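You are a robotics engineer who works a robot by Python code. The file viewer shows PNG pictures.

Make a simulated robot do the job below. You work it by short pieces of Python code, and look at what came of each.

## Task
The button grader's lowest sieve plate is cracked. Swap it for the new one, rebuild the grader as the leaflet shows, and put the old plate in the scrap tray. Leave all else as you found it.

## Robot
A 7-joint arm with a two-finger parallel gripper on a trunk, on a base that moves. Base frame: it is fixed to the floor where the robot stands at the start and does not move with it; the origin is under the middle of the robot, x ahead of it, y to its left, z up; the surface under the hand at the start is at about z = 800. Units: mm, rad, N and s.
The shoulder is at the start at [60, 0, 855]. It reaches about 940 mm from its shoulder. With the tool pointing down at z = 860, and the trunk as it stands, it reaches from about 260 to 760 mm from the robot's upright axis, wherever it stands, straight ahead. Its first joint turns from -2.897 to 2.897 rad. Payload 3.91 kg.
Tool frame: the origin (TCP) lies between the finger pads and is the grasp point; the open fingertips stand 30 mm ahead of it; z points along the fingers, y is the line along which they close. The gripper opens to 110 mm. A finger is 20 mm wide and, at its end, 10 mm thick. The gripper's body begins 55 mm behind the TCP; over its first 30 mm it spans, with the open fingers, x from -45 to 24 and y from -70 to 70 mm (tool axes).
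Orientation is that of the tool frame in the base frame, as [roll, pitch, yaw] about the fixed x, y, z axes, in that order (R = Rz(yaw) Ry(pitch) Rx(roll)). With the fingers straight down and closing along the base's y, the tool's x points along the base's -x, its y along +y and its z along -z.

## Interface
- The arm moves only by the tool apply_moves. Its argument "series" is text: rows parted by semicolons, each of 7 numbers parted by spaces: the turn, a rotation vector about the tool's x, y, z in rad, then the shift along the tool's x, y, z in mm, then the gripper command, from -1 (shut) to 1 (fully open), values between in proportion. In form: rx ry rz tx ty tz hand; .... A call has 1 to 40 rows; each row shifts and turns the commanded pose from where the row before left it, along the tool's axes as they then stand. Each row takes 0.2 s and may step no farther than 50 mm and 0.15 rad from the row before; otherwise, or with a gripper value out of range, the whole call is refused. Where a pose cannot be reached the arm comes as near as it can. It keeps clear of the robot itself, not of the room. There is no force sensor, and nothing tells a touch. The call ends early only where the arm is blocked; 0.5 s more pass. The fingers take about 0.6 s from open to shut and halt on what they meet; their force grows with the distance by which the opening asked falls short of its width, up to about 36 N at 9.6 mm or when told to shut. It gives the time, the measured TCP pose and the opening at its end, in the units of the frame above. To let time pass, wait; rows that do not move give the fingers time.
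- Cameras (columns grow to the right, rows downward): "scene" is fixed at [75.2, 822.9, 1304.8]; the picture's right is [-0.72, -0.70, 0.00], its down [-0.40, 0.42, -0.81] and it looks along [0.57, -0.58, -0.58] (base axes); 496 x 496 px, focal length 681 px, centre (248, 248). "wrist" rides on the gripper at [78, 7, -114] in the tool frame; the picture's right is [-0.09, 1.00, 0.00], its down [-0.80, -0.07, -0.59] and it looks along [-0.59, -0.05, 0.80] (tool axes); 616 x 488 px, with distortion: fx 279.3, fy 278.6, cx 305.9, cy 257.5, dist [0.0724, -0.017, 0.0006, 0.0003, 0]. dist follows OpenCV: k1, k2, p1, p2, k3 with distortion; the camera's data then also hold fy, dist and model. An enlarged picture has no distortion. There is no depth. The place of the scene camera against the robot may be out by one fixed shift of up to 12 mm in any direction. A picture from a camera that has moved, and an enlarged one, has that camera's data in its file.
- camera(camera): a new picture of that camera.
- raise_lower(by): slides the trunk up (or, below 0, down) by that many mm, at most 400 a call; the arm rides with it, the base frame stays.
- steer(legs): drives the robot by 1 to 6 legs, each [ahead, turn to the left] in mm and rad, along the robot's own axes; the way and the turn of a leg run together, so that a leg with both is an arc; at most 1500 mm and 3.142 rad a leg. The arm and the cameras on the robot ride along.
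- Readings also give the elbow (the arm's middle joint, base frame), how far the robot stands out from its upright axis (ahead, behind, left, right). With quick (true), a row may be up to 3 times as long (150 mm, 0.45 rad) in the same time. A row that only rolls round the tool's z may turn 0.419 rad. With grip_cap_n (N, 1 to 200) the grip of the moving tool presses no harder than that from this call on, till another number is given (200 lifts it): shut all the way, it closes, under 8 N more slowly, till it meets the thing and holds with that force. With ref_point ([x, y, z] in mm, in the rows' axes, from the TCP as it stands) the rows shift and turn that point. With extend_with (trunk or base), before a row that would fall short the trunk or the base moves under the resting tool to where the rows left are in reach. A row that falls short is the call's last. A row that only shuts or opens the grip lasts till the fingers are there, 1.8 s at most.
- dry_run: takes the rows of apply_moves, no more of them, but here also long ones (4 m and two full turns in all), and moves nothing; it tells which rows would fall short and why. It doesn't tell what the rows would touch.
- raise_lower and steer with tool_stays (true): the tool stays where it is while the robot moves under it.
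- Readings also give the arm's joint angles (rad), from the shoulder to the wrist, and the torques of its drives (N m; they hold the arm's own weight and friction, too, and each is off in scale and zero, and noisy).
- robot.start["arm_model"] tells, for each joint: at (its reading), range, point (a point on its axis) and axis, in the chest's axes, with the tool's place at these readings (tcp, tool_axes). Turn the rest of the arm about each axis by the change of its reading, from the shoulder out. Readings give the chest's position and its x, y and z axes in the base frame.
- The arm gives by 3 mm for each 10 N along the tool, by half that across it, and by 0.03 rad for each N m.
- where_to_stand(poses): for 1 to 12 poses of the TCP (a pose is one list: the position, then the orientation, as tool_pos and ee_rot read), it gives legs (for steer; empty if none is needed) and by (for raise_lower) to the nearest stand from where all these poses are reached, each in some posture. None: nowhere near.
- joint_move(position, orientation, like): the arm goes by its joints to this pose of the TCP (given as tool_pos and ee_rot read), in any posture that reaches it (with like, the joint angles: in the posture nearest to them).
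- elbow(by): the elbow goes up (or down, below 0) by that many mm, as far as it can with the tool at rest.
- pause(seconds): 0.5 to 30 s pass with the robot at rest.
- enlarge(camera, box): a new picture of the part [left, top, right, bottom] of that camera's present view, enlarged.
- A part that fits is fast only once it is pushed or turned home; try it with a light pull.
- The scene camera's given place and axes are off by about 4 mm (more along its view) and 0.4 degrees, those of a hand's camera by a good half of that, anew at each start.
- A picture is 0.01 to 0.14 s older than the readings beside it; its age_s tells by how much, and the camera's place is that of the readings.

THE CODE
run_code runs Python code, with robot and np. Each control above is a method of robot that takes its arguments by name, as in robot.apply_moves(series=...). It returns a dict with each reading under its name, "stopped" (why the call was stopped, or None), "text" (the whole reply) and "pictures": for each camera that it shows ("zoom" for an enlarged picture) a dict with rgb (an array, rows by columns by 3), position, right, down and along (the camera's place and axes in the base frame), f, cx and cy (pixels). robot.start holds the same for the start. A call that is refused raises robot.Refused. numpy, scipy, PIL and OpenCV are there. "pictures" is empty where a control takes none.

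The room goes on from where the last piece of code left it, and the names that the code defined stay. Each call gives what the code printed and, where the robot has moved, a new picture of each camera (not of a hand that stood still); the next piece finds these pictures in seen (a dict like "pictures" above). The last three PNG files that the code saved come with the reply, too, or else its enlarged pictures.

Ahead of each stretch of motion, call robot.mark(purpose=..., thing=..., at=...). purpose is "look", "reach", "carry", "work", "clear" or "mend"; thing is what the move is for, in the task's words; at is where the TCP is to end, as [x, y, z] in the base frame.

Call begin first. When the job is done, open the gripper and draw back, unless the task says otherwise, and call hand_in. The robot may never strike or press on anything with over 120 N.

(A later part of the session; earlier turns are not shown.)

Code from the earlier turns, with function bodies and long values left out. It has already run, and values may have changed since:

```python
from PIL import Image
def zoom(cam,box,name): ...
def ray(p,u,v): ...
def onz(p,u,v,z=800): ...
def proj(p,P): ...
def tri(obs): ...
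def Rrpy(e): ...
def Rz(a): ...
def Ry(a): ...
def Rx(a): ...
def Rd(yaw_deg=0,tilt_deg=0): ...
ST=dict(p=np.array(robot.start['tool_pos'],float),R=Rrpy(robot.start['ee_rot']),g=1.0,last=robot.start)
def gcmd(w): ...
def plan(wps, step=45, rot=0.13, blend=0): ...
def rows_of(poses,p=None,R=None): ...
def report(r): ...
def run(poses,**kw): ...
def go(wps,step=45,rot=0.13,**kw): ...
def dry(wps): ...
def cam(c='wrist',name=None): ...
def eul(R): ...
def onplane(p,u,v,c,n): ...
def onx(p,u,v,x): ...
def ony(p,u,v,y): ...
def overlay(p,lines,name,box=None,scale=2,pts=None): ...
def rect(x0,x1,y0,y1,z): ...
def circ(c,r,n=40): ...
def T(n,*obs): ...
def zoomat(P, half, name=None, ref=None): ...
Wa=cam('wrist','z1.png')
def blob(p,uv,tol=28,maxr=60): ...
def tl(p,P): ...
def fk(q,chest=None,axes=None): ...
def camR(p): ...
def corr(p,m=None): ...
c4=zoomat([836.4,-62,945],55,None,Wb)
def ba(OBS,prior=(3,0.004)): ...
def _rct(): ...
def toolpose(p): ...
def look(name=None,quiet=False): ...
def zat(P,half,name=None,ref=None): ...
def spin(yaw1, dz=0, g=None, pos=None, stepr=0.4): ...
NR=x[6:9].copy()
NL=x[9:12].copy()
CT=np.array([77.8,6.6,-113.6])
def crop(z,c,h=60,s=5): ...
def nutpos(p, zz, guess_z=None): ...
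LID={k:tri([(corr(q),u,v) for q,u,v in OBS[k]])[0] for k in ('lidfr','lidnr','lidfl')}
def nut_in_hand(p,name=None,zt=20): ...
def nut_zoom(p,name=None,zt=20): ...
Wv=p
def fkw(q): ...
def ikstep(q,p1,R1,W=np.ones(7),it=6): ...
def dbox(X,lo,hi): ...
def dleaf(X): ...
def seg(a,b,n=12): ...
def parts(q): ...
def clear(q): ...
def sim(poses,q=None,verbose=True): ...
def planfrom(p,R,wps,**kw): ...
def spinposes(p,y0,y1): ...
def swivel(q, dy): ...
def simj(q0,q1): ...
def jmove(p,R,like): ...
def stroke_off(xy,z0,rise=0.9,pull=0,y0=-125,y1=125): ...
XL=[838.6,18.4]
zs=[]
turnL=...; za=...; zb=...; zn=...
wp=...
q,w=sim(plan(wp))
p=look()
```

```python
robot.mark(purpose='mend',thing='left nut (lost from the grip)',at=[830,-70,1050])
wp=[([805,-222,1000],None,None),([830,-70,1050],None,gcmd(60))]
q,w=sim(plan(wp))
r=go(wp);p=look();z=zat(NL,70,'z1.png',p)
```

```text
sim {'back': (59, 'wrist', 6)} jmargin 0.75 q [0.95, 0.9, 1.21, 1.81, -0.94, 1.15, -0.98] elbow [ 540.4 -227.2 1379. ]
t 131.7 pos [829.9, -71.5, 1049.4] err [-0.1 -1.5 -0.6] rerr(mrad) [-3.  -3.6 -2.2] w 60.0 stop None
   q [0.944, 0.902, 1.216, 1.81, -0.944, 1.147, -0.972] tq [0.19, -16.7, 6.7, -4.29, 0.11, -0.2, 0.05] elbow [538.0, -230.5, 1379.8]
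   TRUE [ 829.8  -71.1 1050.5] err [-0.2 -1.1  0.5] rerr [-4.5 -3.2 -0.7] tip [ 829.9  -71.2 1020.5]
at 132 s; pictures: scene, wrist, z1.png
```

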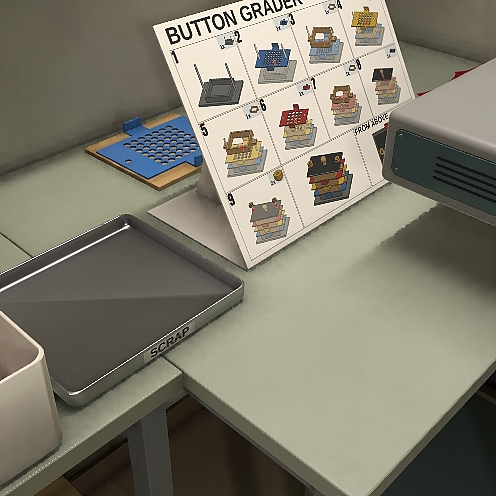

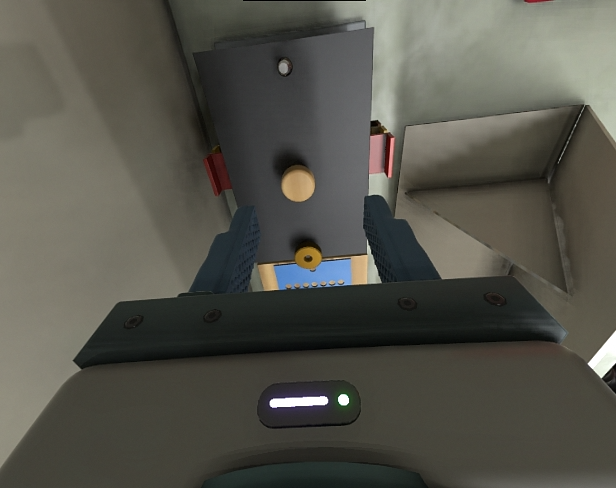

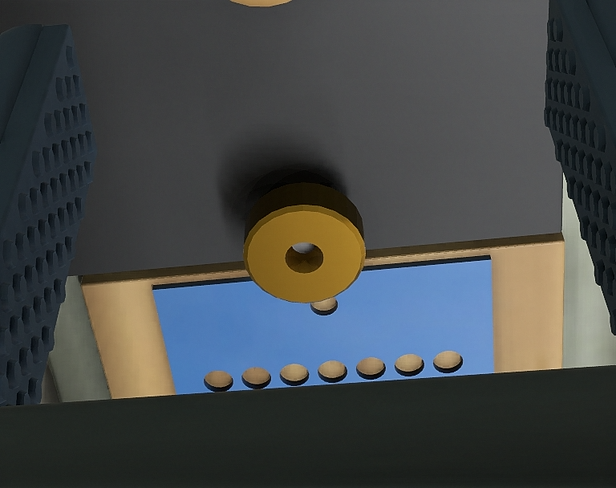

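```python
pz=p;zL=z
zR=zat(NR,50,'z2.png',p)
print('rodR',onz(corr(zR),*blob(zR,proj(corr(zR),NR)[0],40)[:2],937))
print('nutL top',ony(corr(zL),304.5,257,17.8))
BASE=[np.array([768.4,-160.2,808.5]),np.array([915.3,-157.1,809.5])]
overlay(corr(p),[(np.array([LID['lidnr'],LID['lidfr'],LID['lidfl']]),'red'),(np.array(BASE),'yellow')],'z1.png',box=(150,0,450,300),scale=3)
z=zat(NL,45,'z3.png',p)
```

```text
rodR [ 842.  -137.7  937. ]
nutL top [838.6  17.8 941.1]
at 132 s; pictures: z2.png, z1.png, z3.png
```

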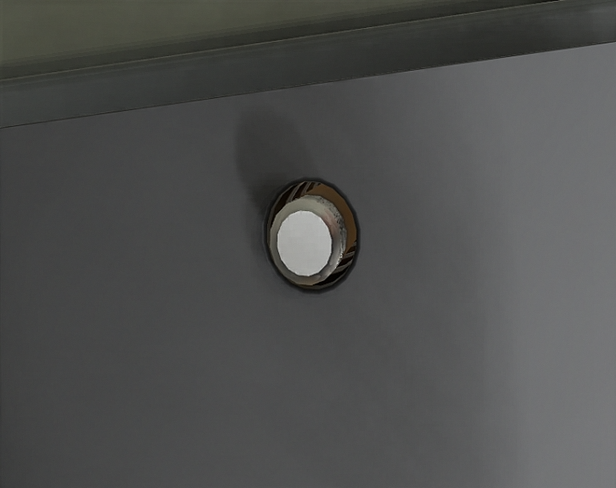

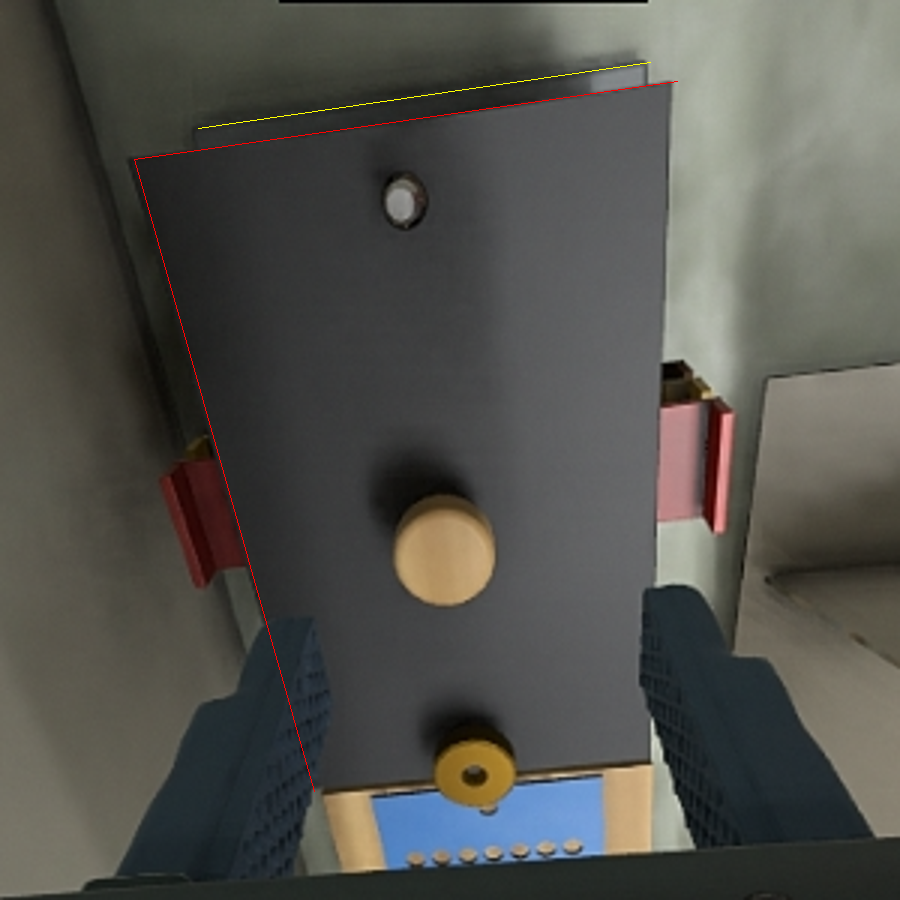

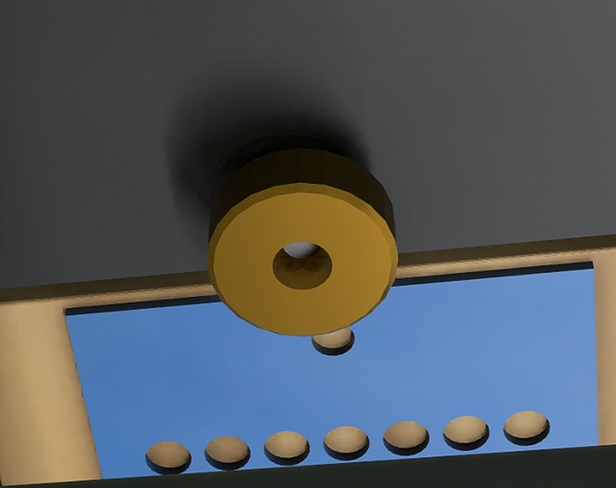

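```python
robot.mark(purpose='mend',thing='left nut',at=[838.5,18,957])
wp=[([838.5,18,1000],Rd(-30),gcmd(42)),([838.5,18.0,957.0],Rd(-55),gcmd(38),20)]
q,w=sim(plan(wp,rot=0.145));assert w['shelf'][0]>25
r=go(wp,rot=0.145);ST['yaw']=-55
p=look();z=nut_zoom(p,'z1.png',16)
```

```text
sim {'back': (41, 'body', 17)} jmargin 0.74 q [0.39, 0.77, 0.56, 1.83, -0.6, 0.72, 1.47] elbow [ 606.6  -88.5 1404.5]
t 136.0 pos [839.4, 17.1, 955.8] err [ 0.9 -0.9 -1.2] rerr(mrad) [ 3.7 -1.8 -1.7] w 37.8 stop None
   q [0.372, 0.768, 0.553, 1.833, -0.59, 0.71, 1.471] tq [0.18, -19.31, 3.61, -4.22, 0.0, -0.2, 0.06] elbow [605.7, -86.5, 1402.7]
   TRUE [838.   17.8 955.7] err [-0.5 -0.2 -1.3] rerr [ 1.8  0.5 -0. ] tip [838.   17.8 925.7]
at 136 s; pictures: scene, wrist, z1.png
```

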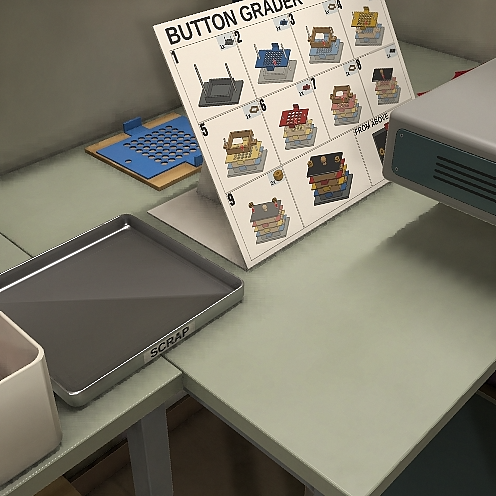

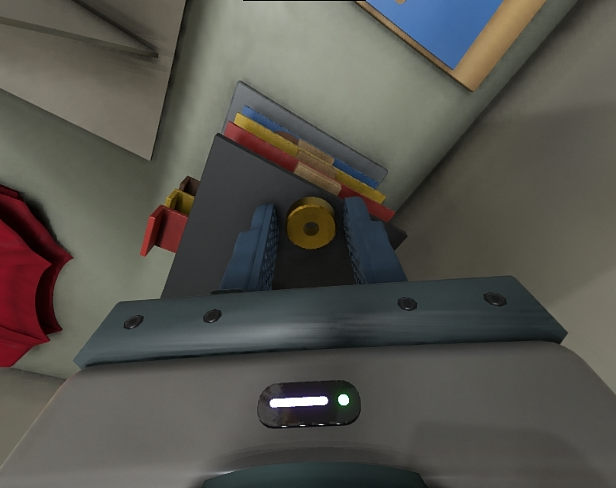

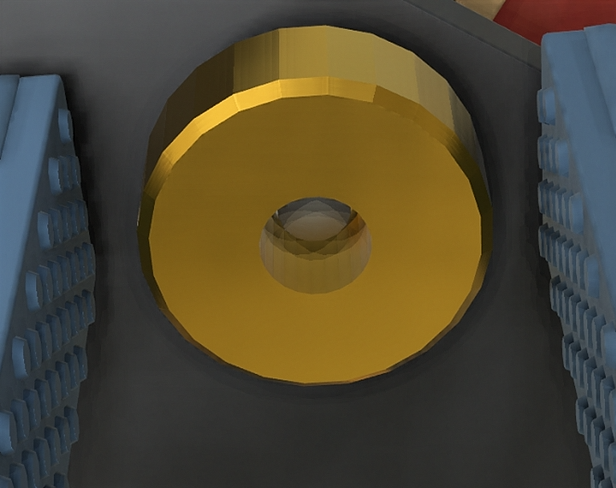

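```python
r=go([(None,None,-1)])
robot.mark(purpose='work',thing='left nut (unscrew)',at=[838.3,18,968])
r=spin(100,pos=[838.3,18.0,960.5])
p=look();za=nut_zoom(p,None,16)
r=spin(125,pos=[838.3,18.0,965],stepr=0.15)
p=look();zb=nut_zoom(p,None,16)
Image.fromarray(np.hstack([za['rgb'],zb['rgb']])).save('z1.png')
```

```text
t 136.6 pos [839.6, 17.4, 955.9] err [ 1.1 -0.6 -1.1] rerr(mrad) [ 2.3 -1.6 -1.7] w 26.6 stop None
   q [0.372, 0.77, 0.555, 1.831, -0.59, 0.71, 1.47] tq [-0.05, -18.98, 3.19, -4.21, 0.01, -0.23, 0.09] elbow [605.7, -86.5, 1402.7]
t 138.5 pos [837.7, 17.4, 959.4] err [-0.6 -0.6 -1.1] rerr(mrad) [-2.9 -1.1  0.3] w 26.4 stop None
   q [0.696, 1.035, 1.077, 1.833, -1.1, 1.018, -0.892] tq [-0.36, -19.01, 7.64, -2.57, 0.31, 0.03, 0.05] elbow [611.5, -190.5, 1333.5]
   TRUE [837.3  17.1 957.9] err [-1.  -0.9 -2.6] rerr [-1.3 -1.   1.8] tip [837.3  17.1 927.9]
t 139.6 pos [836.7, 18.7, 963.7] err [-1.6  0.7 -1.3] rerr(mrad) [-0.7 -2.5  2.9] w 25.0 stop None
   q [0.726, 1.073, 1.143, 1.834, -1.145, 1.073, -1.302] tq [-0.11, -18.75, 7.4, -2.73, 0.11, -0.23, 0.11] elbow [611.2, -202.9, 1318.8]
   TRUE [837.   18.6 964.1] err [-1.3  0.6 -0.9] rerr [-0.1 -1.5  5. ] tip [837.1  18.6 934.1]
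at 140 s; pictures: scene, wrist, z1.png
```

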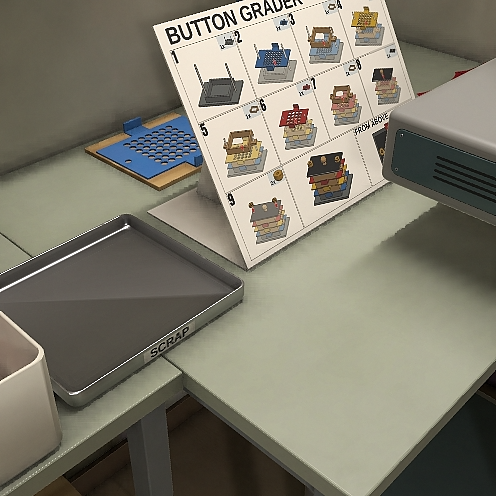

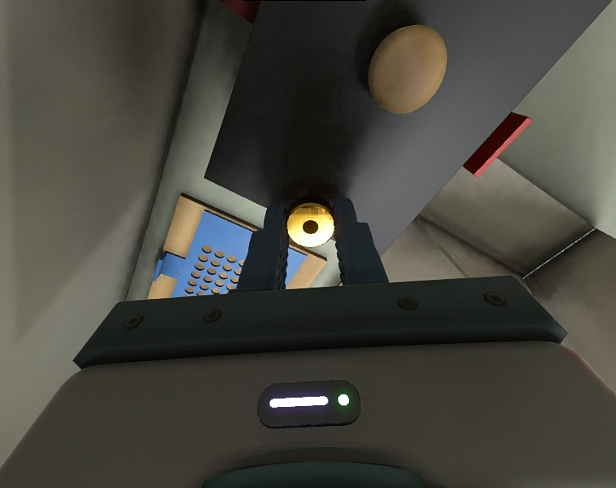

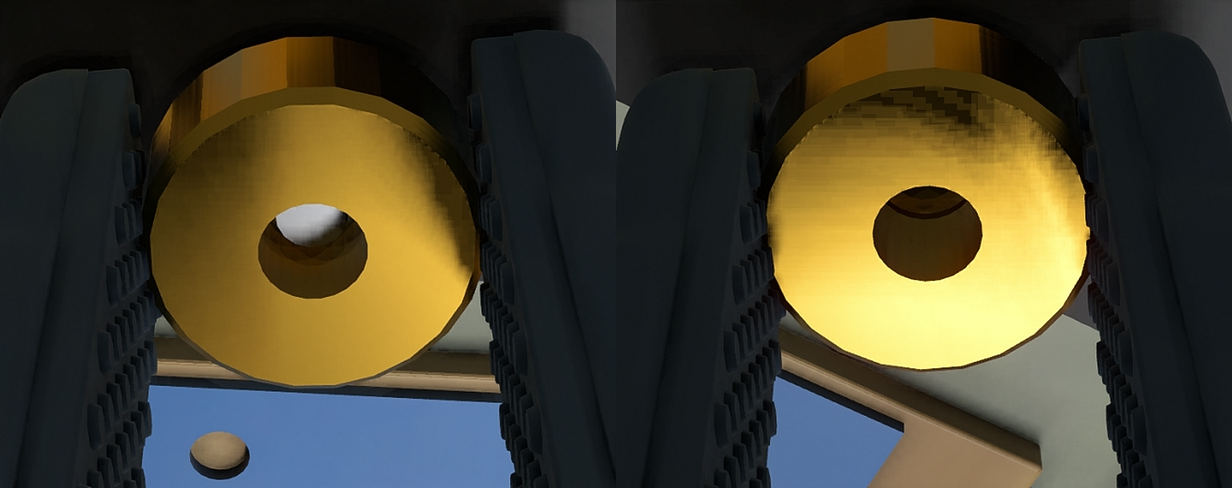

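```python
r=spin(131,pos=[838.6,17.8,970],stepr=0.04)
p=look();za=nut_zoom(p,'z1.png',16)
```

```text
t 140.5 pos [839.4, 17.6, 969.5] err [ 0.8 -0.2 -0.5] rerr(mrad) [ 0.3 -1.9  0.2] w 25.0 stop None
   q [0.733, 1.075, 1.161, 1.831, -1.143, 1.091, -1.407] tq [-0.08, -18.58, 7.64, -3.03, 0.08, -0.11, 0.09] elbow [607.1, -206.1, 1323.1]
   TRUE [838.7  18.3 969. ] err [ 0.1  0.5 -1. ] rerr [ 1.4 -4.2 -0.5] tip [838.8  18.4 939. ]
at 141 s; pictures: scene, wrist, z1.png
```

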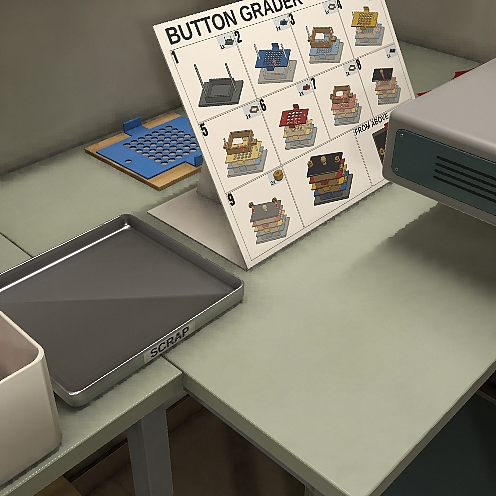

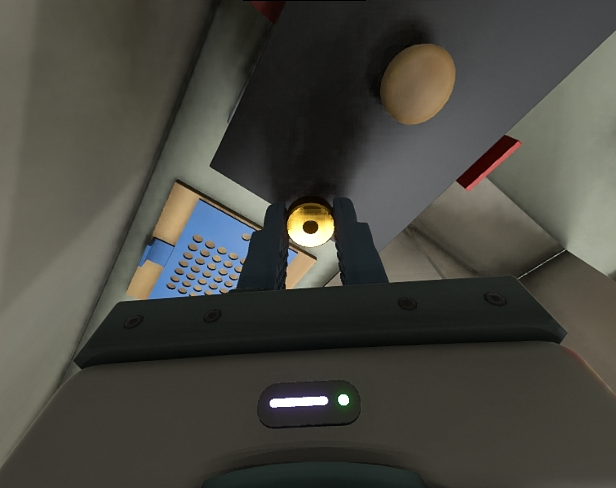

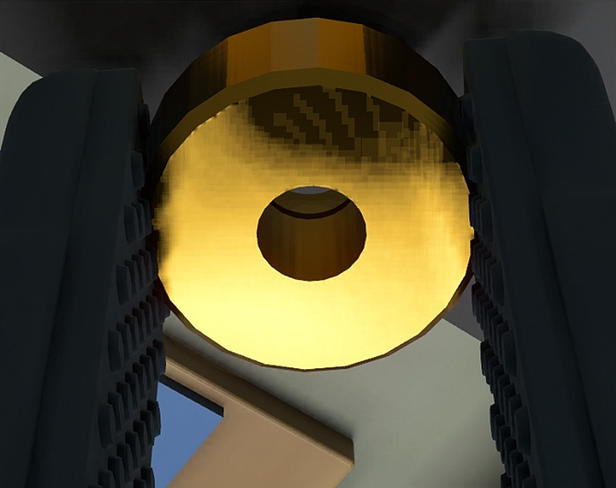

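```python
robot.mark(purpose='carry',thing='left nut',at=[800,-232,833])
r=go([([838.6,17.8,982],None,None,7),([838,17,1000],Rd(125),None,20)]);assert r['width']>24
r=go([([815,-170,1000],Rd(100),None),([802,-228,965],Rd(90),None),([800,-232,870],None,None,35),([800,-232,848],None,None,22)]);assert r['width']>24
p=look();za=nut_zoom(p,'z3.png',20)
r=go([([800,-232,837],None,None,11),([800,-232,832.3],None,None,5)])
p=look();ST['yaw']=90
robot.mark(purpose='clear',thing='left nut',at=[800,-232,875])
r=go([(None,None,gcmd(42))])
r=go([([800,-232,880],None,None,46)])
p=look();n2=zat([800,-232,815],50,'z1.png',p)
```

```text
t 141.6 pos [838.1, 17.0, 1000.0] err [0.1 0.  0. ] rerr(mrad) [ 0.9 -1.3 -2.1] w 25.0 stop None
   q [0.752, 1.028, 1.203, 1.824, -1.087, 1.127, -1.332] tq [-0.68, -17.91, 7.3, -3.46, 0.07, -0.07, 0.05] elbow [598.1, -204.2, 1338.6]
t 144.8 pos [801.2, -235.9, 846.9] err [ 1.2 -3.9 -1.1] rerr(mrad) [ 1.  -1.6 -2.2] w 25.0 stop None
   q [1.075, 1.216, 0.89, 1.721, -1.234, 0.883, -1.178] tq [0.39, -21.35, 6.98, -1.96, 0.12, -0.17, 0.05] elbow [532.2, -307.5, 1264.6]
   TRUE [ 800.5 -236.6  847. ] err [ 0.5 -4.6 -1. ] rerr [-1.7 -0.7 -1.2] tip [ 800.5 -236.7  817. ]
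t 145.7 pos [800.3, -234.8, 833.7] err [ 0.3 -2.8  1.4] rerr(mrad) [ 1.  -3.6 -2.2] w 25.0 stop None
   q [1.07, 1.243, 0.883, 1.716, -1.264, 0.874, -1.162] tq [-0.17, -20.74, 6.79, -2.15, 0.11, -0.12, 0.06] elbow [533.4, -308.5, 1253.5]
   TRUE [ 800.2 -233.4  832.2] err [ 0.2 -1.4 -0.1] rerr [ 0.4 -2.2 -2.3] tip [ 800.3 -233.4  802.2]
t 146.2 pos [800.4, -234.9, 833.5] err [ 0.4 -2.9  1.2] rerr(mrad) [ 1.  -3.6 -2.2] w 42.1 stop None
   q [1.07, 1.243, 0.883, 1.714, -1.264, 0.874, -1.162] tq [-0.12, -20.66, 6.75, -1.97, 0.05, -0.15, 0.09] elbow [532.8, -311.7, 1252.3]
t 147.2 pos [800.1, -232.9, 880.4] err [ 0.1 -0.9  0.4] rerr(mrad) [ 1.  -3.6 -2.2] w 42.1 stop None
   q [1.1, 1.154, 0.935, 1.754, -1.185, 0.918, -1.194] tq [-0.66, -19.76, 6.61, -2.56, 0.09, -0.07, 0.05] elbow [517.5, -304.7, 1287.3]
   TRUE [ 798.9 -232.   881.4] err [-1.1  0.   1.4] rerr [ 0.1 -1.4 -0.1] tip [ 798.9 -232.   851.4]
at 147 s; pictures: scene, wrist, z3.png, z1.png
```

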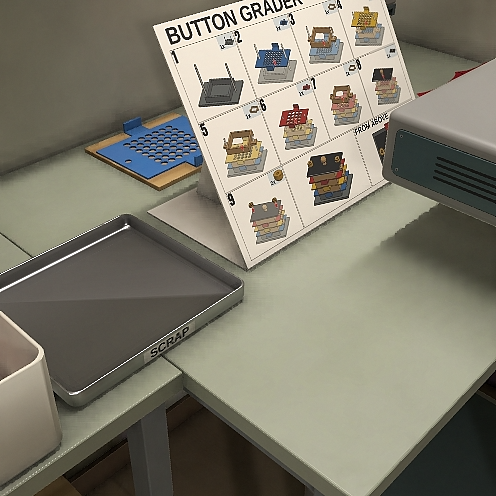

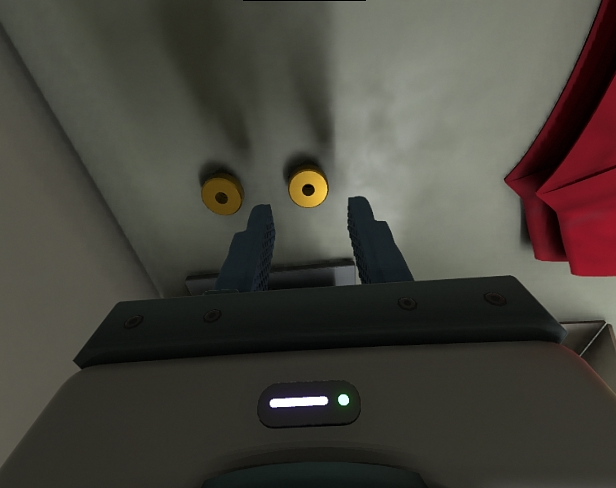

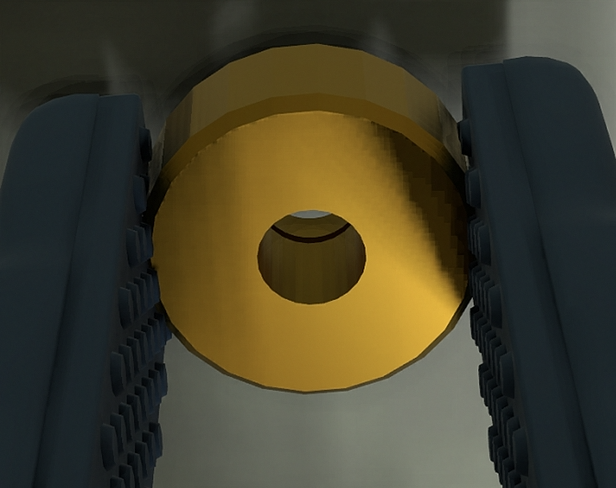

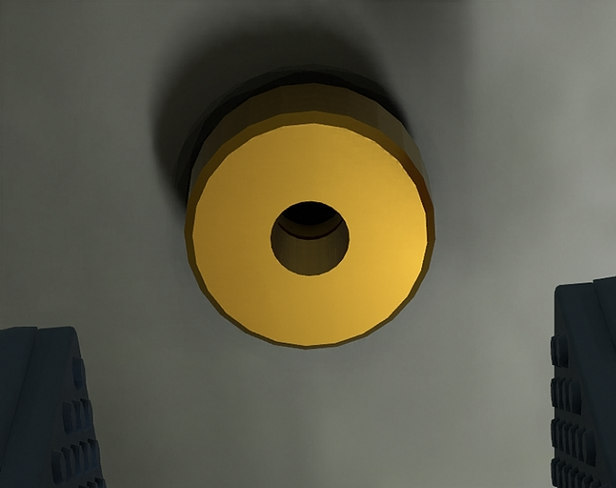

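```python
KN=T('knob',(corr(c4),358,185),(corr(pz),298,185),(corr(Wv),441,117),(corr(Wa),398.5,148))
wpA=[([803,-222,990],None,gcmd(46)),([839.5,-75,1012],Rd(91),None),([839.5,-60.5,1000],Rd(91),None)]
q,w=sim(plan(wpA+[([839.5,-60.5,957],None,None)]))
wpB=[([839.5,-60.5,990],None,None),([800,-60,1130],None,None),([620,0,1140],Rd(110),None),([470,270,1135],Rd(155),None),([392,420,1080],Rd(180),None),([390,420,841],None,None)]
ps=planfrom([839.5,-60.5,957],Rd(91),wpB)
q2,w=sim(ps,q)
qq=q
for i,ps_ in enumerate(ps):
    qq=ikstep(qq,*ps_[:2])
    if i%3==0: print(i,ps_[0],np.round(qq,2).tolist(),fkw(qq)[0][3])
```

```text
knob [839.4 -59.9 942.3] [0.8 1.1 0.9 1.2]
  sim {'back': (48, 'wrist', 8)} jmargin 0.75 q [0.84, 1.02, 1.04, 1.81, -1.06, 0.99, -0.92] elbow [ 581.4 -223.3 1337.6]
  sim {'shelf': (59, 'wrist', 6), 'back': (49, 'wrist', 0), 'chest': (68, 'wrist', 26)} jmargin -0.11 q [1.31, -0.92, 2.67, 2.08, 1.08, 0.42, -2.65] elbow [ 265.8  315.9 1358.5]
0 [839.5 -60.5 990. ] [0.86, 0.97, 1.09, 1.81, -1.01, 1.04, -0.95] [ 569.9 -221.5 1354.2]
3 [ 809.9  -60.1 1095. ] [1.01, 0.79, 1.27, 1.84, -0.83, 1.17, -1.03] [ 513.8 -213.9 1412.4]
6 [ 728.  -36. 1134.] [1.25, 0.65, 1.53, 2.07, -0.72, 1.15, -1.11] [ 442.4 -205.9 1455.4]
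9 [ 620.    0. 1140.] [1.58, 0.63, 1.94, 2.37, -0.65, 1.12, -1.16] [ 367.  -210.7 1469.7]
12 [ 555.7  115.7 1137.9] [1.35, 0.54, 2.13, 2.47, -0.53, 1.05, -1.12] [ 404.4 -166.5 1489.3]
15 [ 491.4  231.4 1135.7] [0.95, 0.32, 2.08, 2.4, -0.35, 0.93, -1.22] [ 419.6  -62.9 1520. ]
18 [ 431.   345.  1107.5] [0.72, -0.31, 1.86, 2.23, 0.39, 0.87, -2.02] [ 262.4  109.6 1512.7]
21 [ 391.7  420.  1040.2] [0.96, -0.55, 2.21, 2.09, 0.62, 0.81, -2.27] [ 232.2  196.5 1465.6]
24 [390.7 420.  920.7] [1.17, -0.76, 2.48, 2.12, 0.9, 0.57, -2.49] [ 242.4  270.8 1408. ]
at 147 s; pictures: none, as the robot has not moved
```

```python
wpB=[([839.5,-60.5,988],None,None),([838,140,988],None,None),([836,300,935],None,None),([835,425,880],None,None),([835,425,841],None,None)]
ps=planfrom([839.5,-60.5,957],Rd(91),wpB,step=25)
q2,w=sim(ps,q)
qq=q
for i,ps_ in enumerate(ps):
    qq=ikstep(qq,*ps_[:2]);c_=clear(qq)
    if i%2==0: print(i,ps_[0],np.round(qq,2).tolist(),fkw(qq)[0][3],{k:(round(v[0]),v[1]) for k,v in c_.items() if v[0]<70})
for uv in [(85,149),(158,188),(0,180),(127,215),(0,262),(30,252),(243,285)]: print(uv,onz(seen['scene'],*uv,803))
```

```text
sim {'shelf': (18, 'elb', 16), 'brk': (36, 'elb', 18), 'brk2': (30, 'wrist', 12), 'leaf': (52, 'elb', 25), 'back': (44, 'wrist', 19)} jmargin 0.64 q [-0.29, 1.42, 0.92, 1.07, -1.08, 1.1, -0.39] elbow [ 687.1  139.2 1188.7]
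0 [839.5 -60.5 972.5] [0.85, 0.99, 1.06, 1.81, -1.04, 1.02, -0.93] [ 576.  -222.6 1345.5] {'back': (48, 'wrist')}
2 [839.3 -38.2 988. ] [0.82, 0.97, 1.08, 1.82, -1.01, 1.03, -0.9] [ 578.8 -211.3 1354.6] {'back': (48, 'wrist')}
4 [839.    6.3 988. ] [0.74, 0.96, 1.08, 1.82, -1.01, 1.03, -0.81] [ 595.5 -188.9 1355.9] {'back': (46, 'wrist')}
6 [838.7  50.9 988. ] [0.64, 0.97, 1.08, 1.81, -1.01, 1.03, -0.73] [ 612.1 -164.2 1355.3] {'back': (45, 'wrist')}
8 [838.3  95.4 988. ] [0.55, 0.97, 1.08, 1.79, -1.0, 1.04, -0.65] [ 628.  -137.3 1352.8] {'shelf': (65, 'fore'), 'back': (45, 'wrist')}
10 [838. 140. 988.] [0.45, 0.99, 1.07, 1.75, -1.0, 1.05, -0.58] [ 642.7 -108.4 1348.3] {'shelf': (43, 'fore'), 'brk2': (38, 'wrist'), 'back': (44, 'wrist')}
12 [837.4 185.7 972.9] [0.33, 1.03, 1.04, 1.71, -1.02, 1.05, -0.51] [ 660.5  -75.3 1334.5] {'shelf': (33, 'fore'), 'brk': (62, 'fore'), 'brk2': (30, 'wrist'), 'back': (44, 'wrist')}
14 [836.9 231.4 957.7] [0.22, 1.07, 1.02, 1.64, -1.03, 1.06, -0.45] [ 675.1  -39.9 1318.2] {'shelf': (20, 'elb'), 'brk': (52, 'fore'), 'brk2': (39, 'wrist'), 'back': (44, 'wrist')}
16 [836.3 277.1 942.6] [0.11, 1.12, 1.0, 1.55, -1.04, 1.07, -0.41] [ 685.8   -2.4 1299.7] {'shelf': (18, 'elb'), 'brk': (45, 'fore'), 'brk2': (66, 'wrist'), 'back': (44, 'wrist')}
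18 [835.8 320.8 925.8] [-0.0, 1.18, 0.98, 1.45, -1.05, 1.08, -0.38] [ 692.2   35.3 1278.4] {'shelf': (21, 'elb'), 'brk': (36, 'elb'), 'back': (44, 'wrist')}
20 [835.5 362.5 907.5] [-0.11, 1.25, 0.96, 1.33, -1.06, 1.1, -0.37] [ 694.1   73.1 1254.5] {'shelf': (25, 'elb'), 'brk': (42, 'elb'), 'back': (44, 'wrist')}
22 [835.2 404.2 889.2] [-0.21, 1.32, 0.95, 1.19, -1.06, 1.13, -0.38] [ 690.5  112.4 1227.9] {'shelf': (50, 'elb'), 'brk': (58, 'elb'), 'back': (44, 'wrist')}
24 [835.  425.  860.5] [-0.28, 1.39, 0.93, 1.09, -1.07, 1.12, -0.39] [ 686.9  135.9 1201.3] {'leaf': (65, 'elb'), 'back': (45, 'wrist')}
(85, 149) [944.2 304.2 803. ]
(158, 188) [765.8 301.4 803. ]
(0, 180) [951.  449.5 803. ]
(127, 215) [739.8 377.4 803. ]
(0, 262) [766.  552.9 803. ]
(30, 252) [758.2 515.8 803. ]
(243, 285) [519.2 375.9 803. ]
at 147 s; pictures: none, as the robot has not moved
```

```python
for wpB in ([([839.5,-60.5,988],None,None),([838,138,985],None,None),([835,190,915],None,None),([835,300,885],None,None),([835,425,870],None,None),([835,425,841],None,None)],):
    sim(planfrom([839.5,-60.5,957],Rd(91),wpB,step=25),q)
robot.mark(purpose='reach',thing='lid',at=[839.5,-60.5,957])
r=go([([803,-222,990],None,gcmd(46)),([835,-90,1008],Rd(91),None),([839.5,-60.5,1000],Rd(91),None,20)])
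p=look();k1=zat(KN,50,'z1.png',p);pk=p
```

```text
sim {'shelf': (30, 'elb', 19), 'brk': (61, 'elb', 20), 'brk2': (40, 'wrist', 9), 'leaf': (52, 'elb', 26), 'back': (44, 'wrist', 9)} jmargin 0.64 q [-0.28, 1.42, 0.93, 1.07, -1.09, 1.1, -0.39] elbow [ 687.5  138.5 1187.8]
t 149.4 pos [839.2, -62.2, 999.2] err [-0.3 -1.7 -0.8] rerr(mrad) [ 3.   0.6 -1.7] w 46.2 stop None
   q [0.864, 0.963, 1.108, 1.806, -1.0, 1.059, -0.951] tq [0.14, -18.57, 7.03, -3.39, 0.12, -0.18, 0.03] elbow [567.1, -224.7, 1358.8]
   TRUE [837.2 -62.1 999.8] err [-2.3 -1.6 -0.2] rerr [ 1.4  1.8 -1.5] tip [837.1 -62.1 969.8]
at 149 s; pictures: scene, wrist, z1.png
```

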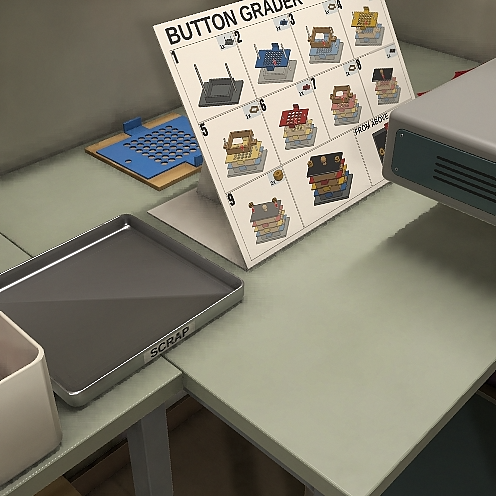

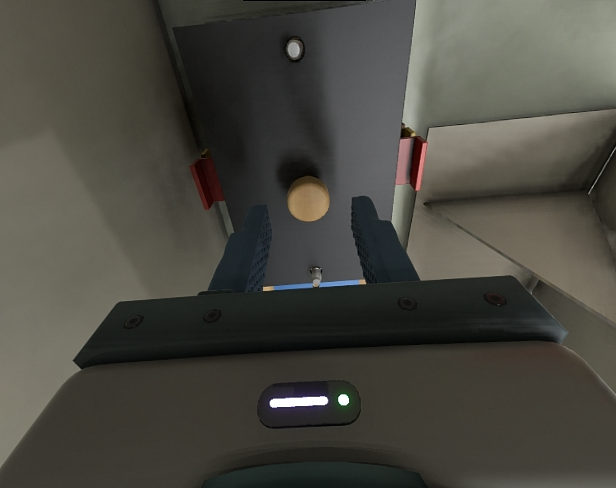

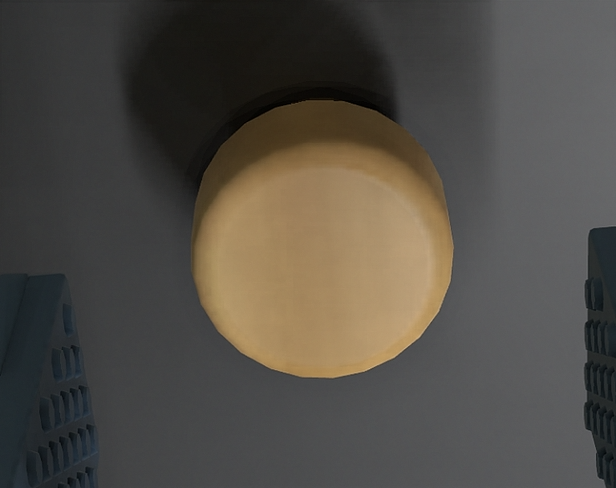

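```python
RR=np.array([841.0,-137.6,937.]);RL=np.array([837.8,17.7,937.])
kR=zat(RR,45,None,pk);kL=zat(RL,45,None,pk)
print('knob rel',onz(corr(k1),322,268,943)-k1['tp'])
Image.fromarray(np.hstack([kR['rgb'],kL['rgb']])).save('z1.png')
r=go([([840.0,-59.8,956.8],None,gcmd(40),15)])
p=look()
r=go([(None,None,-1)])
pl0=look('z2.png');lidz0=zat(RR,45,None,pl0);LIDPICK=dict(p=ST['p'].copy(),true=pl0['tp'].copy())
robot.mark(purpose='carry',thing='lid',at=[835,425,841])
r=go([([840.0,-59.8,974],None,None,6),([840,-59.8,988],None,None,14)])
pl1=look();lidz1=zat(RR,45,None,pl1)
Image.fromarray(np.hstack([lidz0['rgb'],lidz1['rgb']])).save('z3.png')
```

```text
knob rel [  1.1   4.9 -56.8]
t 150.7 pos [840.4, -60.4, 955.6] err [ 0.4 -0.6 -1.2] rerr(mrad) [ 3.   2.6 -1.7] w 40.2 stop None
   q [0.826, 1.028, 1.047, 1.806, -1.07, 1.004, -0.909] tq [-0.73, -18.59, 6.73, -3.4, 0.07, -0.13, 0.1] elbow [583.9, -225.8, 1333.0]
   TRUE [838.8 -59.4 956. ] err [-1.2  0.4 -0.8] rerr [ 3.4  3.  -2. ] tip [838.7 -59.3 926. ]
t 151.3 pos [840.5, -60.2, 955.6] err [ 0.5 -0.4 -1.2] rerr(mrad) [ 2.9  6.6 -3.6] w 26.6 stop None
   q [0.824, 1.028, 1.047, 1.806, -1.068, 1.005, -0.911] tq [0.2, -18.88, 6.7, -2.97, -0.05, -0.33, 0.1] elbow [582.8, -224.0, 1337.0]
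   TRUE [838.9 -59.2 955.9] err [-1.1  0.6 -0.9] rerr [ 3.4  4.5 -1.9] tip [838.7 -59.1 925.9]
t 153.2 pos [837.7, -59.2, 985.7] err [-2.3  0.6 -2.3] rerr(mrad) [ 2.9  4.6 -3.7] w 26.6 stop None
   q [0.85, 0.984, 1.098, 1.808, -1.021, 1.049, -0.932] tq [-0.44, -19.49, 7.1, -3.61, -0.01, -0.23, 0.11] elbow [570.6, -226.8, 1349.7]
   TRUE [837.8 -59.4 986.4] err [-2.2  0.4 -1.6] rerr [ 4.2  2.8 -1.6] tip [837.7 -59.3 956.4]
at 153 s; pictures: scene, wrist, z1.png, z2.png, z3.png
```

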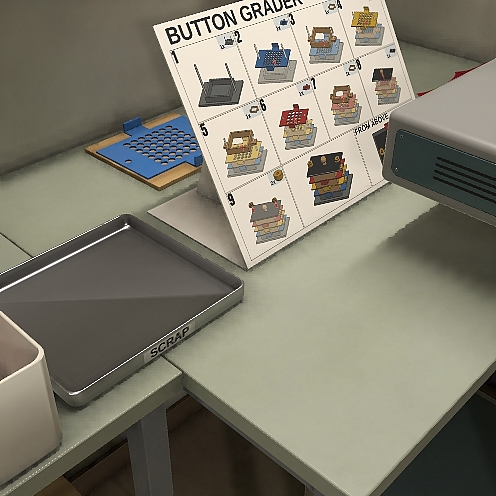

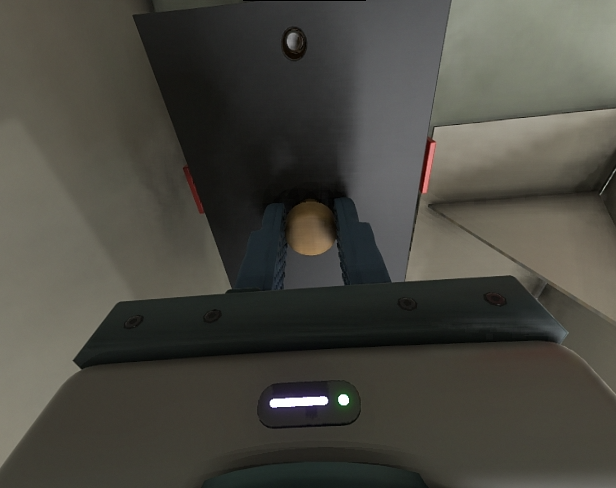

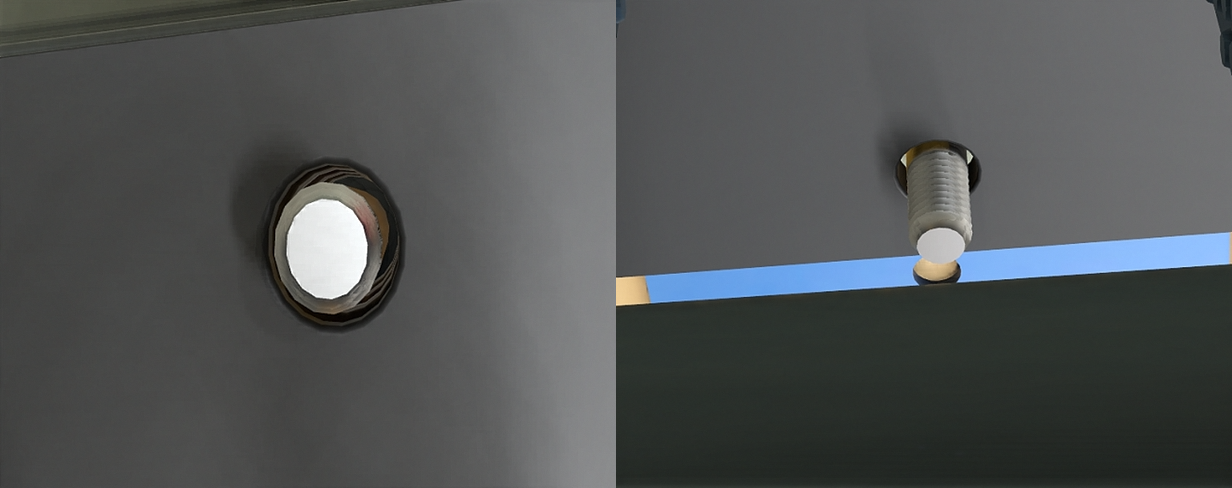

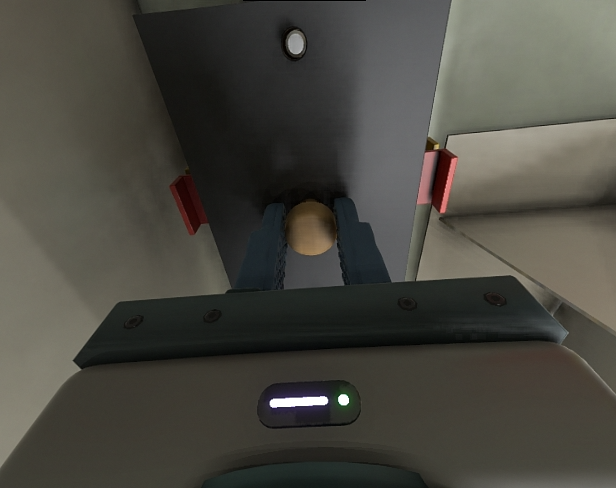

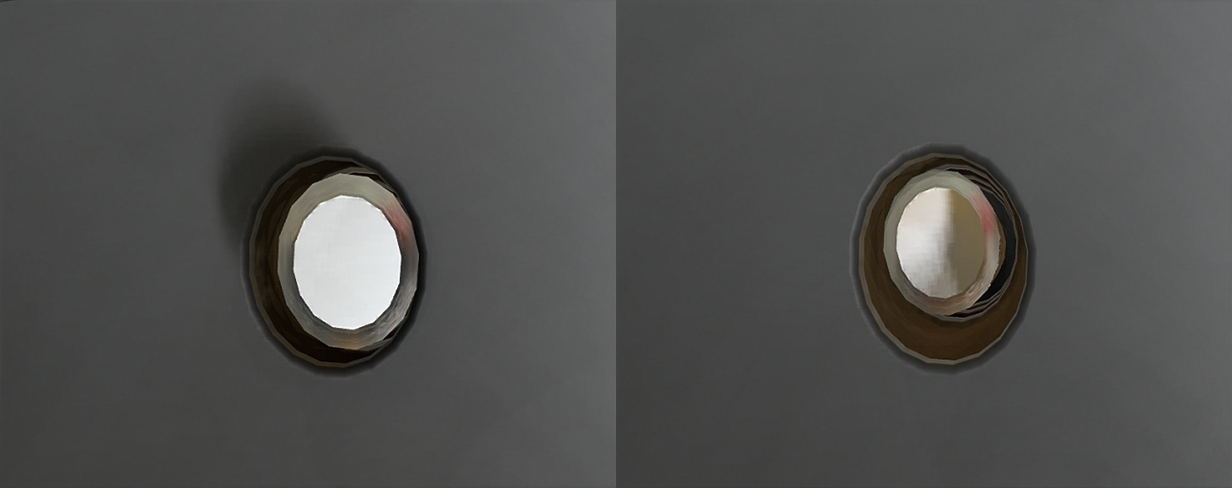

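```python
wpB=[([838,138,985],None,None,34),([835,190,915],None,None,30),([835,300,885],None,None,30),([835,425,868],None,None,30)]
q,w=sim(plan(wpB));assert w['shelf'][0]>20
r=go(wpB);print(r['chest position'])
p=look()
a=zoom('scene',[0,0,220,220],'z1.png');Slid=a
```

```text
sim {'shelf': (32, 'elb', 13), 'brk': (63, 'elb', 14), 'brk2': (40, 'wrist', 5), 'leaf': (67, 'elb', 17), 'back': (44, 'wrist', 5)} jmargin 0.68 q [-0.27, 1.38, 0.96, 1.1, -1.08, 1.14, -0.38] elbow [ 687.7  133.1 1203.6]
t 157.7 pos [835.2, 425.6, 866.9] err [ 0.2  0.6 -1.1] rerr(mrad) [ 2.9  4.6 -3.7] w 26.6 stop None
   q [-0.29, 1.384, 0.951, 1.089, -1.075, 1.134, -0.387] tq [0.04, -26.24, 6.72, -3.23, 0.07, -0.17, 0.08] elbow [684.5, 135.5, 1202.5]
[273.4, -0.2, 1153.6]
   TRUE [834.2 425.6 867.9] err [-0.8  0.6 -0.1] rerr [ 3.8  2.  -0.8] tip [834.1 425.7 837.9]
(496, 496, 3)
at 158 s; pictures: scene, wrist, z1.png
```

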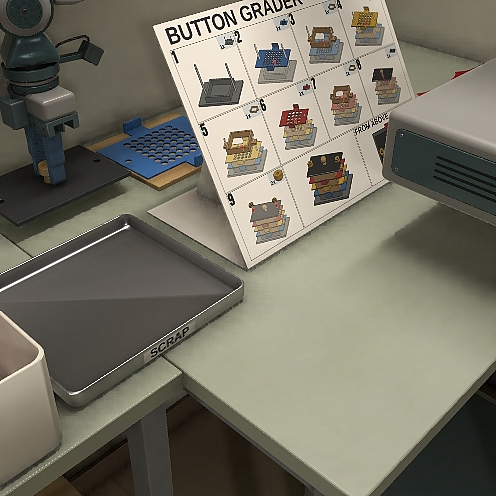

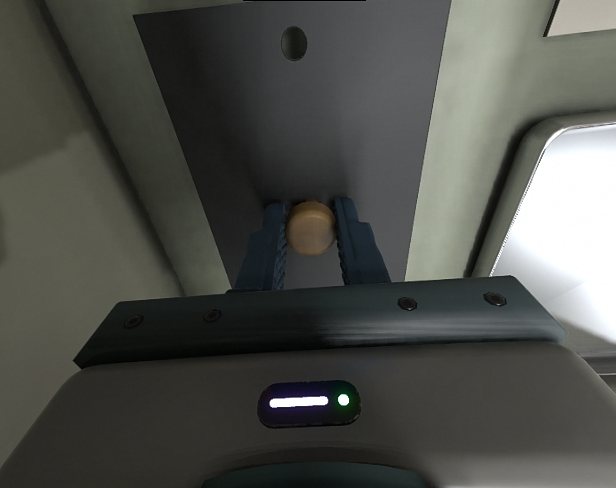

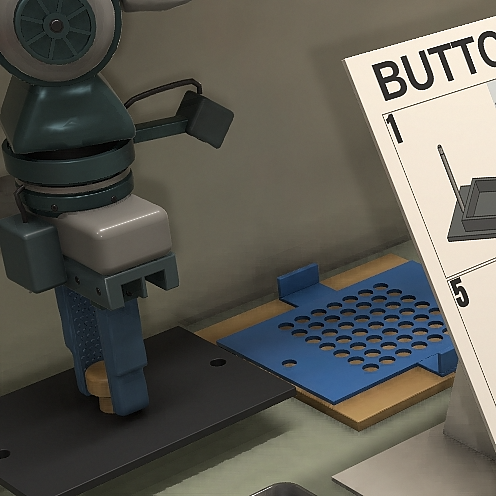

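```python
r=go([([835,425,848],None,None,12),([835,425,839.8],None,None,4.5)])
p=look();LIDPARK=dict(p=ST['p'].copy(),true=p['tp'].copy(),read=np.array(r['tool_pos']));plid_set=p
Sw=zoom('scene',[0,0,130,130],'z2.png');qw=np.array(r['joint angles'])
P,t,R,a=fkw(qw)
def circ3(c,n,r):
    n=n/np.linalg.norm(n);u=np.cross(n,[0.3,0.2,1]);u/=np.linalg.norm(u);v=np.cross(n,u);t=np.linspace(0,2*np.pi,40)
    return c+r*(np.outer(np.cos(t),u)+np.outer(np.sin(t),v))
off=np.array([0,0,0.])
L=[(circ3(P[5]+s*a[5],a[5],35),'red') for s in (-35,35)]+[(circ3(t-R[:,2]*135,R[:,2],35),'cyan'),(t+rect(-24,24,-54,54,-55)@R.T,'yellow'),(np.array([P[5]]),'white'),(np.array([P[4],P[5]]),'white'),(np.array([t+R@CT]),'white')]
overlay(Sw,L,'z1.png',scale=2);print(a[5],P[5],t)
robot.mark(purpose='clear',thing='lid',at=[835,425,885])
r=go([(None,None,gcmd(42))])
r=go([([835,425,880],None,None,40)])
p=look();plid_after=p
```

```text
t 158.7 pos [835.9, 426.0, 841.3] err [0.9 1.  1.5] rerr(mrad) [ 2.9  4.6 -3.7] w 26.6 stop None
   q [-0.302, 1.424, 0.927, 1.065, -1.082, 1.103, -0.393] tq [-0.85, -24.07, 6.11, -2.74, 0.18, -0.07, 0.14] elbow [687.6, 139.5, 1189.0]
   TRUE [834.9 425.6 840.4] err [-0.1  0.6  0.6] rerr [2.6 4.7 0.7] tip [834.7 425.7 810.4]
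(496, 496, 3)
[-0.9  0.4  0. ] [ 830.   433.1 1045.6] [829.3 433.9 840.6]
t 159.3 pos [835.7, 426.8, 840.4] err [0.7 1.8 0.6] rerr(mrad) [ 0.9  4.6 -3.7] w 41.7 stop None
   q [-0.304, 1.428, 0.925, 1.063, -1.084, 1.103, -0.394] tq [-0.09, -24.95, 5.99, -3.05, 0.0, -0.2, 0.11] elbow [685.8, 141.7, 1187.9]
t 160.1 pos [835.1, 427.7, 878.1] err [ 0.1  2.7 -1.9] rerr(mrad) [ 2.9  4.6 -3.7] w 41.7 stop None
   q [-0.286, 1.375, 0.965, 1.091, -1.077, 1.152, -0.386] tq [0.46, -25.45, 6.44, -3.37, 0.13, -0.07, 0.07] elbow [687.8, 135.1, 1208.6]
   TRUE [835.1 427.4 877.7] err [ 0.1  2.4 -2.3] rerr [3.8 3.  0.1] tip [835.  427.5 847.7]
at 160 s; pictures: scene, wrist, z2.png, z1.png
```

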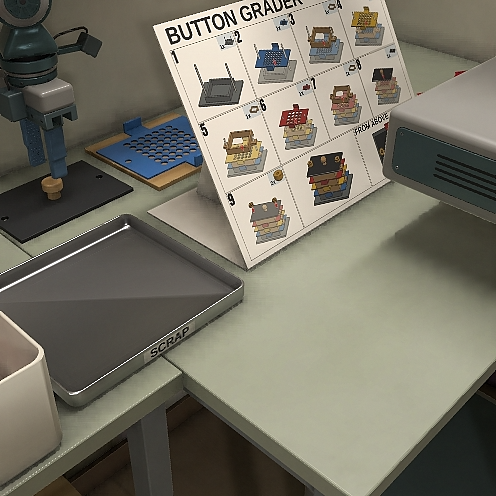

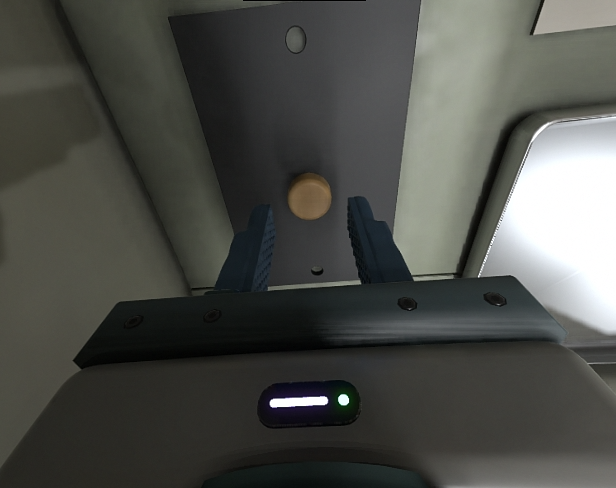

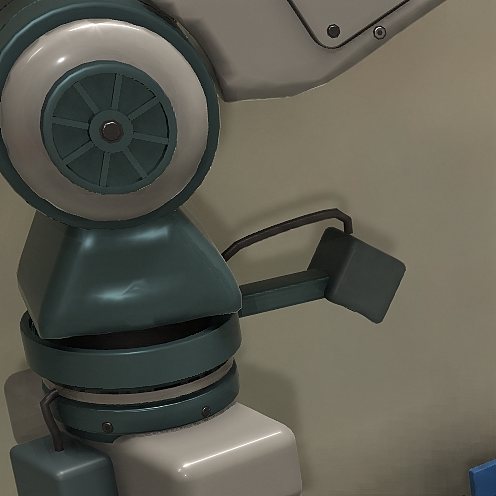

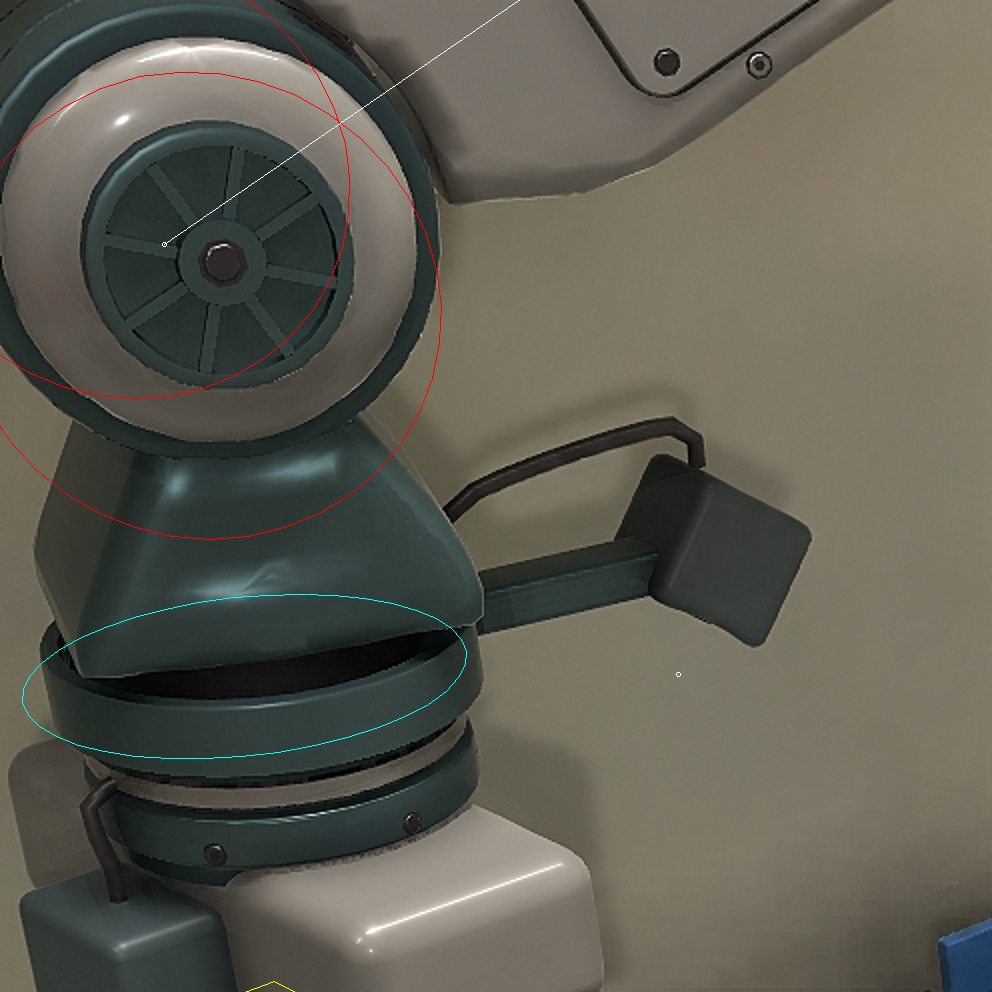

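```python
def parts(q):
    P,t,R,a=fkw(q)
    body=np.array([[x,y,z] for x in (-24,0,24) for y in np.linspace(-55,55,5) for z in (-55,-75,-95,-112)]+[[-45,y,z] for y in (-22,22) for z in (-55,-75,-100)],float)
    return {'upper':(seg(P[1],P[3])[3:],58),'elb':(np.vstack([seg(P[3]-25*a[3],P[3]+25*a[3],3),seg(P[3],P[4],5)]),52),'fore':(seg(P[4],P[5],16),45),
      'wrist':(seg(P[5]-14*a[5],P[5]+14*a[5],3),42),'flange':(seg(P[5],t-115*R[:,2],5),38),'body':(t+body@R.T,0),'cam':(t+np.array([[84,7,-122]])@R.T,22)}
robot.mark(purpose='reach',thing='top spacer',at=[783,-61,928])
wp=[([832,320,900],None,None),([830,225,925],None,gcmd(30))]
q,w=sim(plan(wp+[([825,120,990],None,None),([790,-40,1005],None,None),([783,-61,1000],None,gcmd(22))]));assert w['shelf'][0]>20
r=go(wp);pn=look('z1.png')
np1=zat([839,137,810],50,None,pn);np2=zat([755,213,822],50,None,pn);np3=zat([922,217,822],50,None,pn);np4=zat([838,290,810],50,None,pn)
Image.fromarray(np.vstack([np.hstack([np1['rgb'],np2['rgb']]),np.hstack([np3['rgb'],np4['rgb']])])).save('z2.png')
r=go([([825,120,990],None,None),([790,-40,1005],None,None),([783,-61,1000],None,gcmd(22),20)])
ps=look()
```

```text
sim {'shelf': (30, 'elb', 2), 'brk': (56, 'elb', 1), 'brk2': (60, 'wrist', 7), 'leaf': (51, 'body', 13), 'back': (62, 'body', 0)} jmargin 0.56 q [0.99, 0.89, 1.15, 2.01, -1.01, 0.98, -0.88] elbow [ 531.4 -232.3 1381.9]
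t 161.9 pos [829.8, 224.9, 926.2] err [-0.2 -0.1  1.2] rerr(mrad) [-1.  -0.6 -0.7] w 30.2 stop None
   q [0.215, 1.114, 1.0, 1.679, -1.1, 1.011, -0.405] tq [-0.44, -19.91, 6.63, -3.22, 0.12, -0.07, 0.07] elbow [680.1, -46.7, 1302.5]
   TRUE [826.9 225.2 926.8] err [-3.1  0.2  1.8] rerr [ 2.2 -2.1  0.1] tip [826.9 225.3 896.8]
t 164.2 pos [781.9, -59.7, 998.8] err [-1.1  1.3 -1.2] rerr(mrad) [-3.   2.5 -0.7] w 22.1 stop None
   q [0.969, 0.885, 1.148, 2.011, -1.016, 0.983, -0.878] tq [-0.48, -16.52, 6.26, -3.32, 0.04, -0.08, 0.14] elbow [534.1, -231.7, 1379.4]
   TRUE [ 779.8  -60.  1001. ] err [-3.2  1.   1. ] rerr [-0.6  3.1 -0.7] tip [779.7 -60.  971. ]
at 164 s; pictures: scene, wrist, z1.png, z2.png
```

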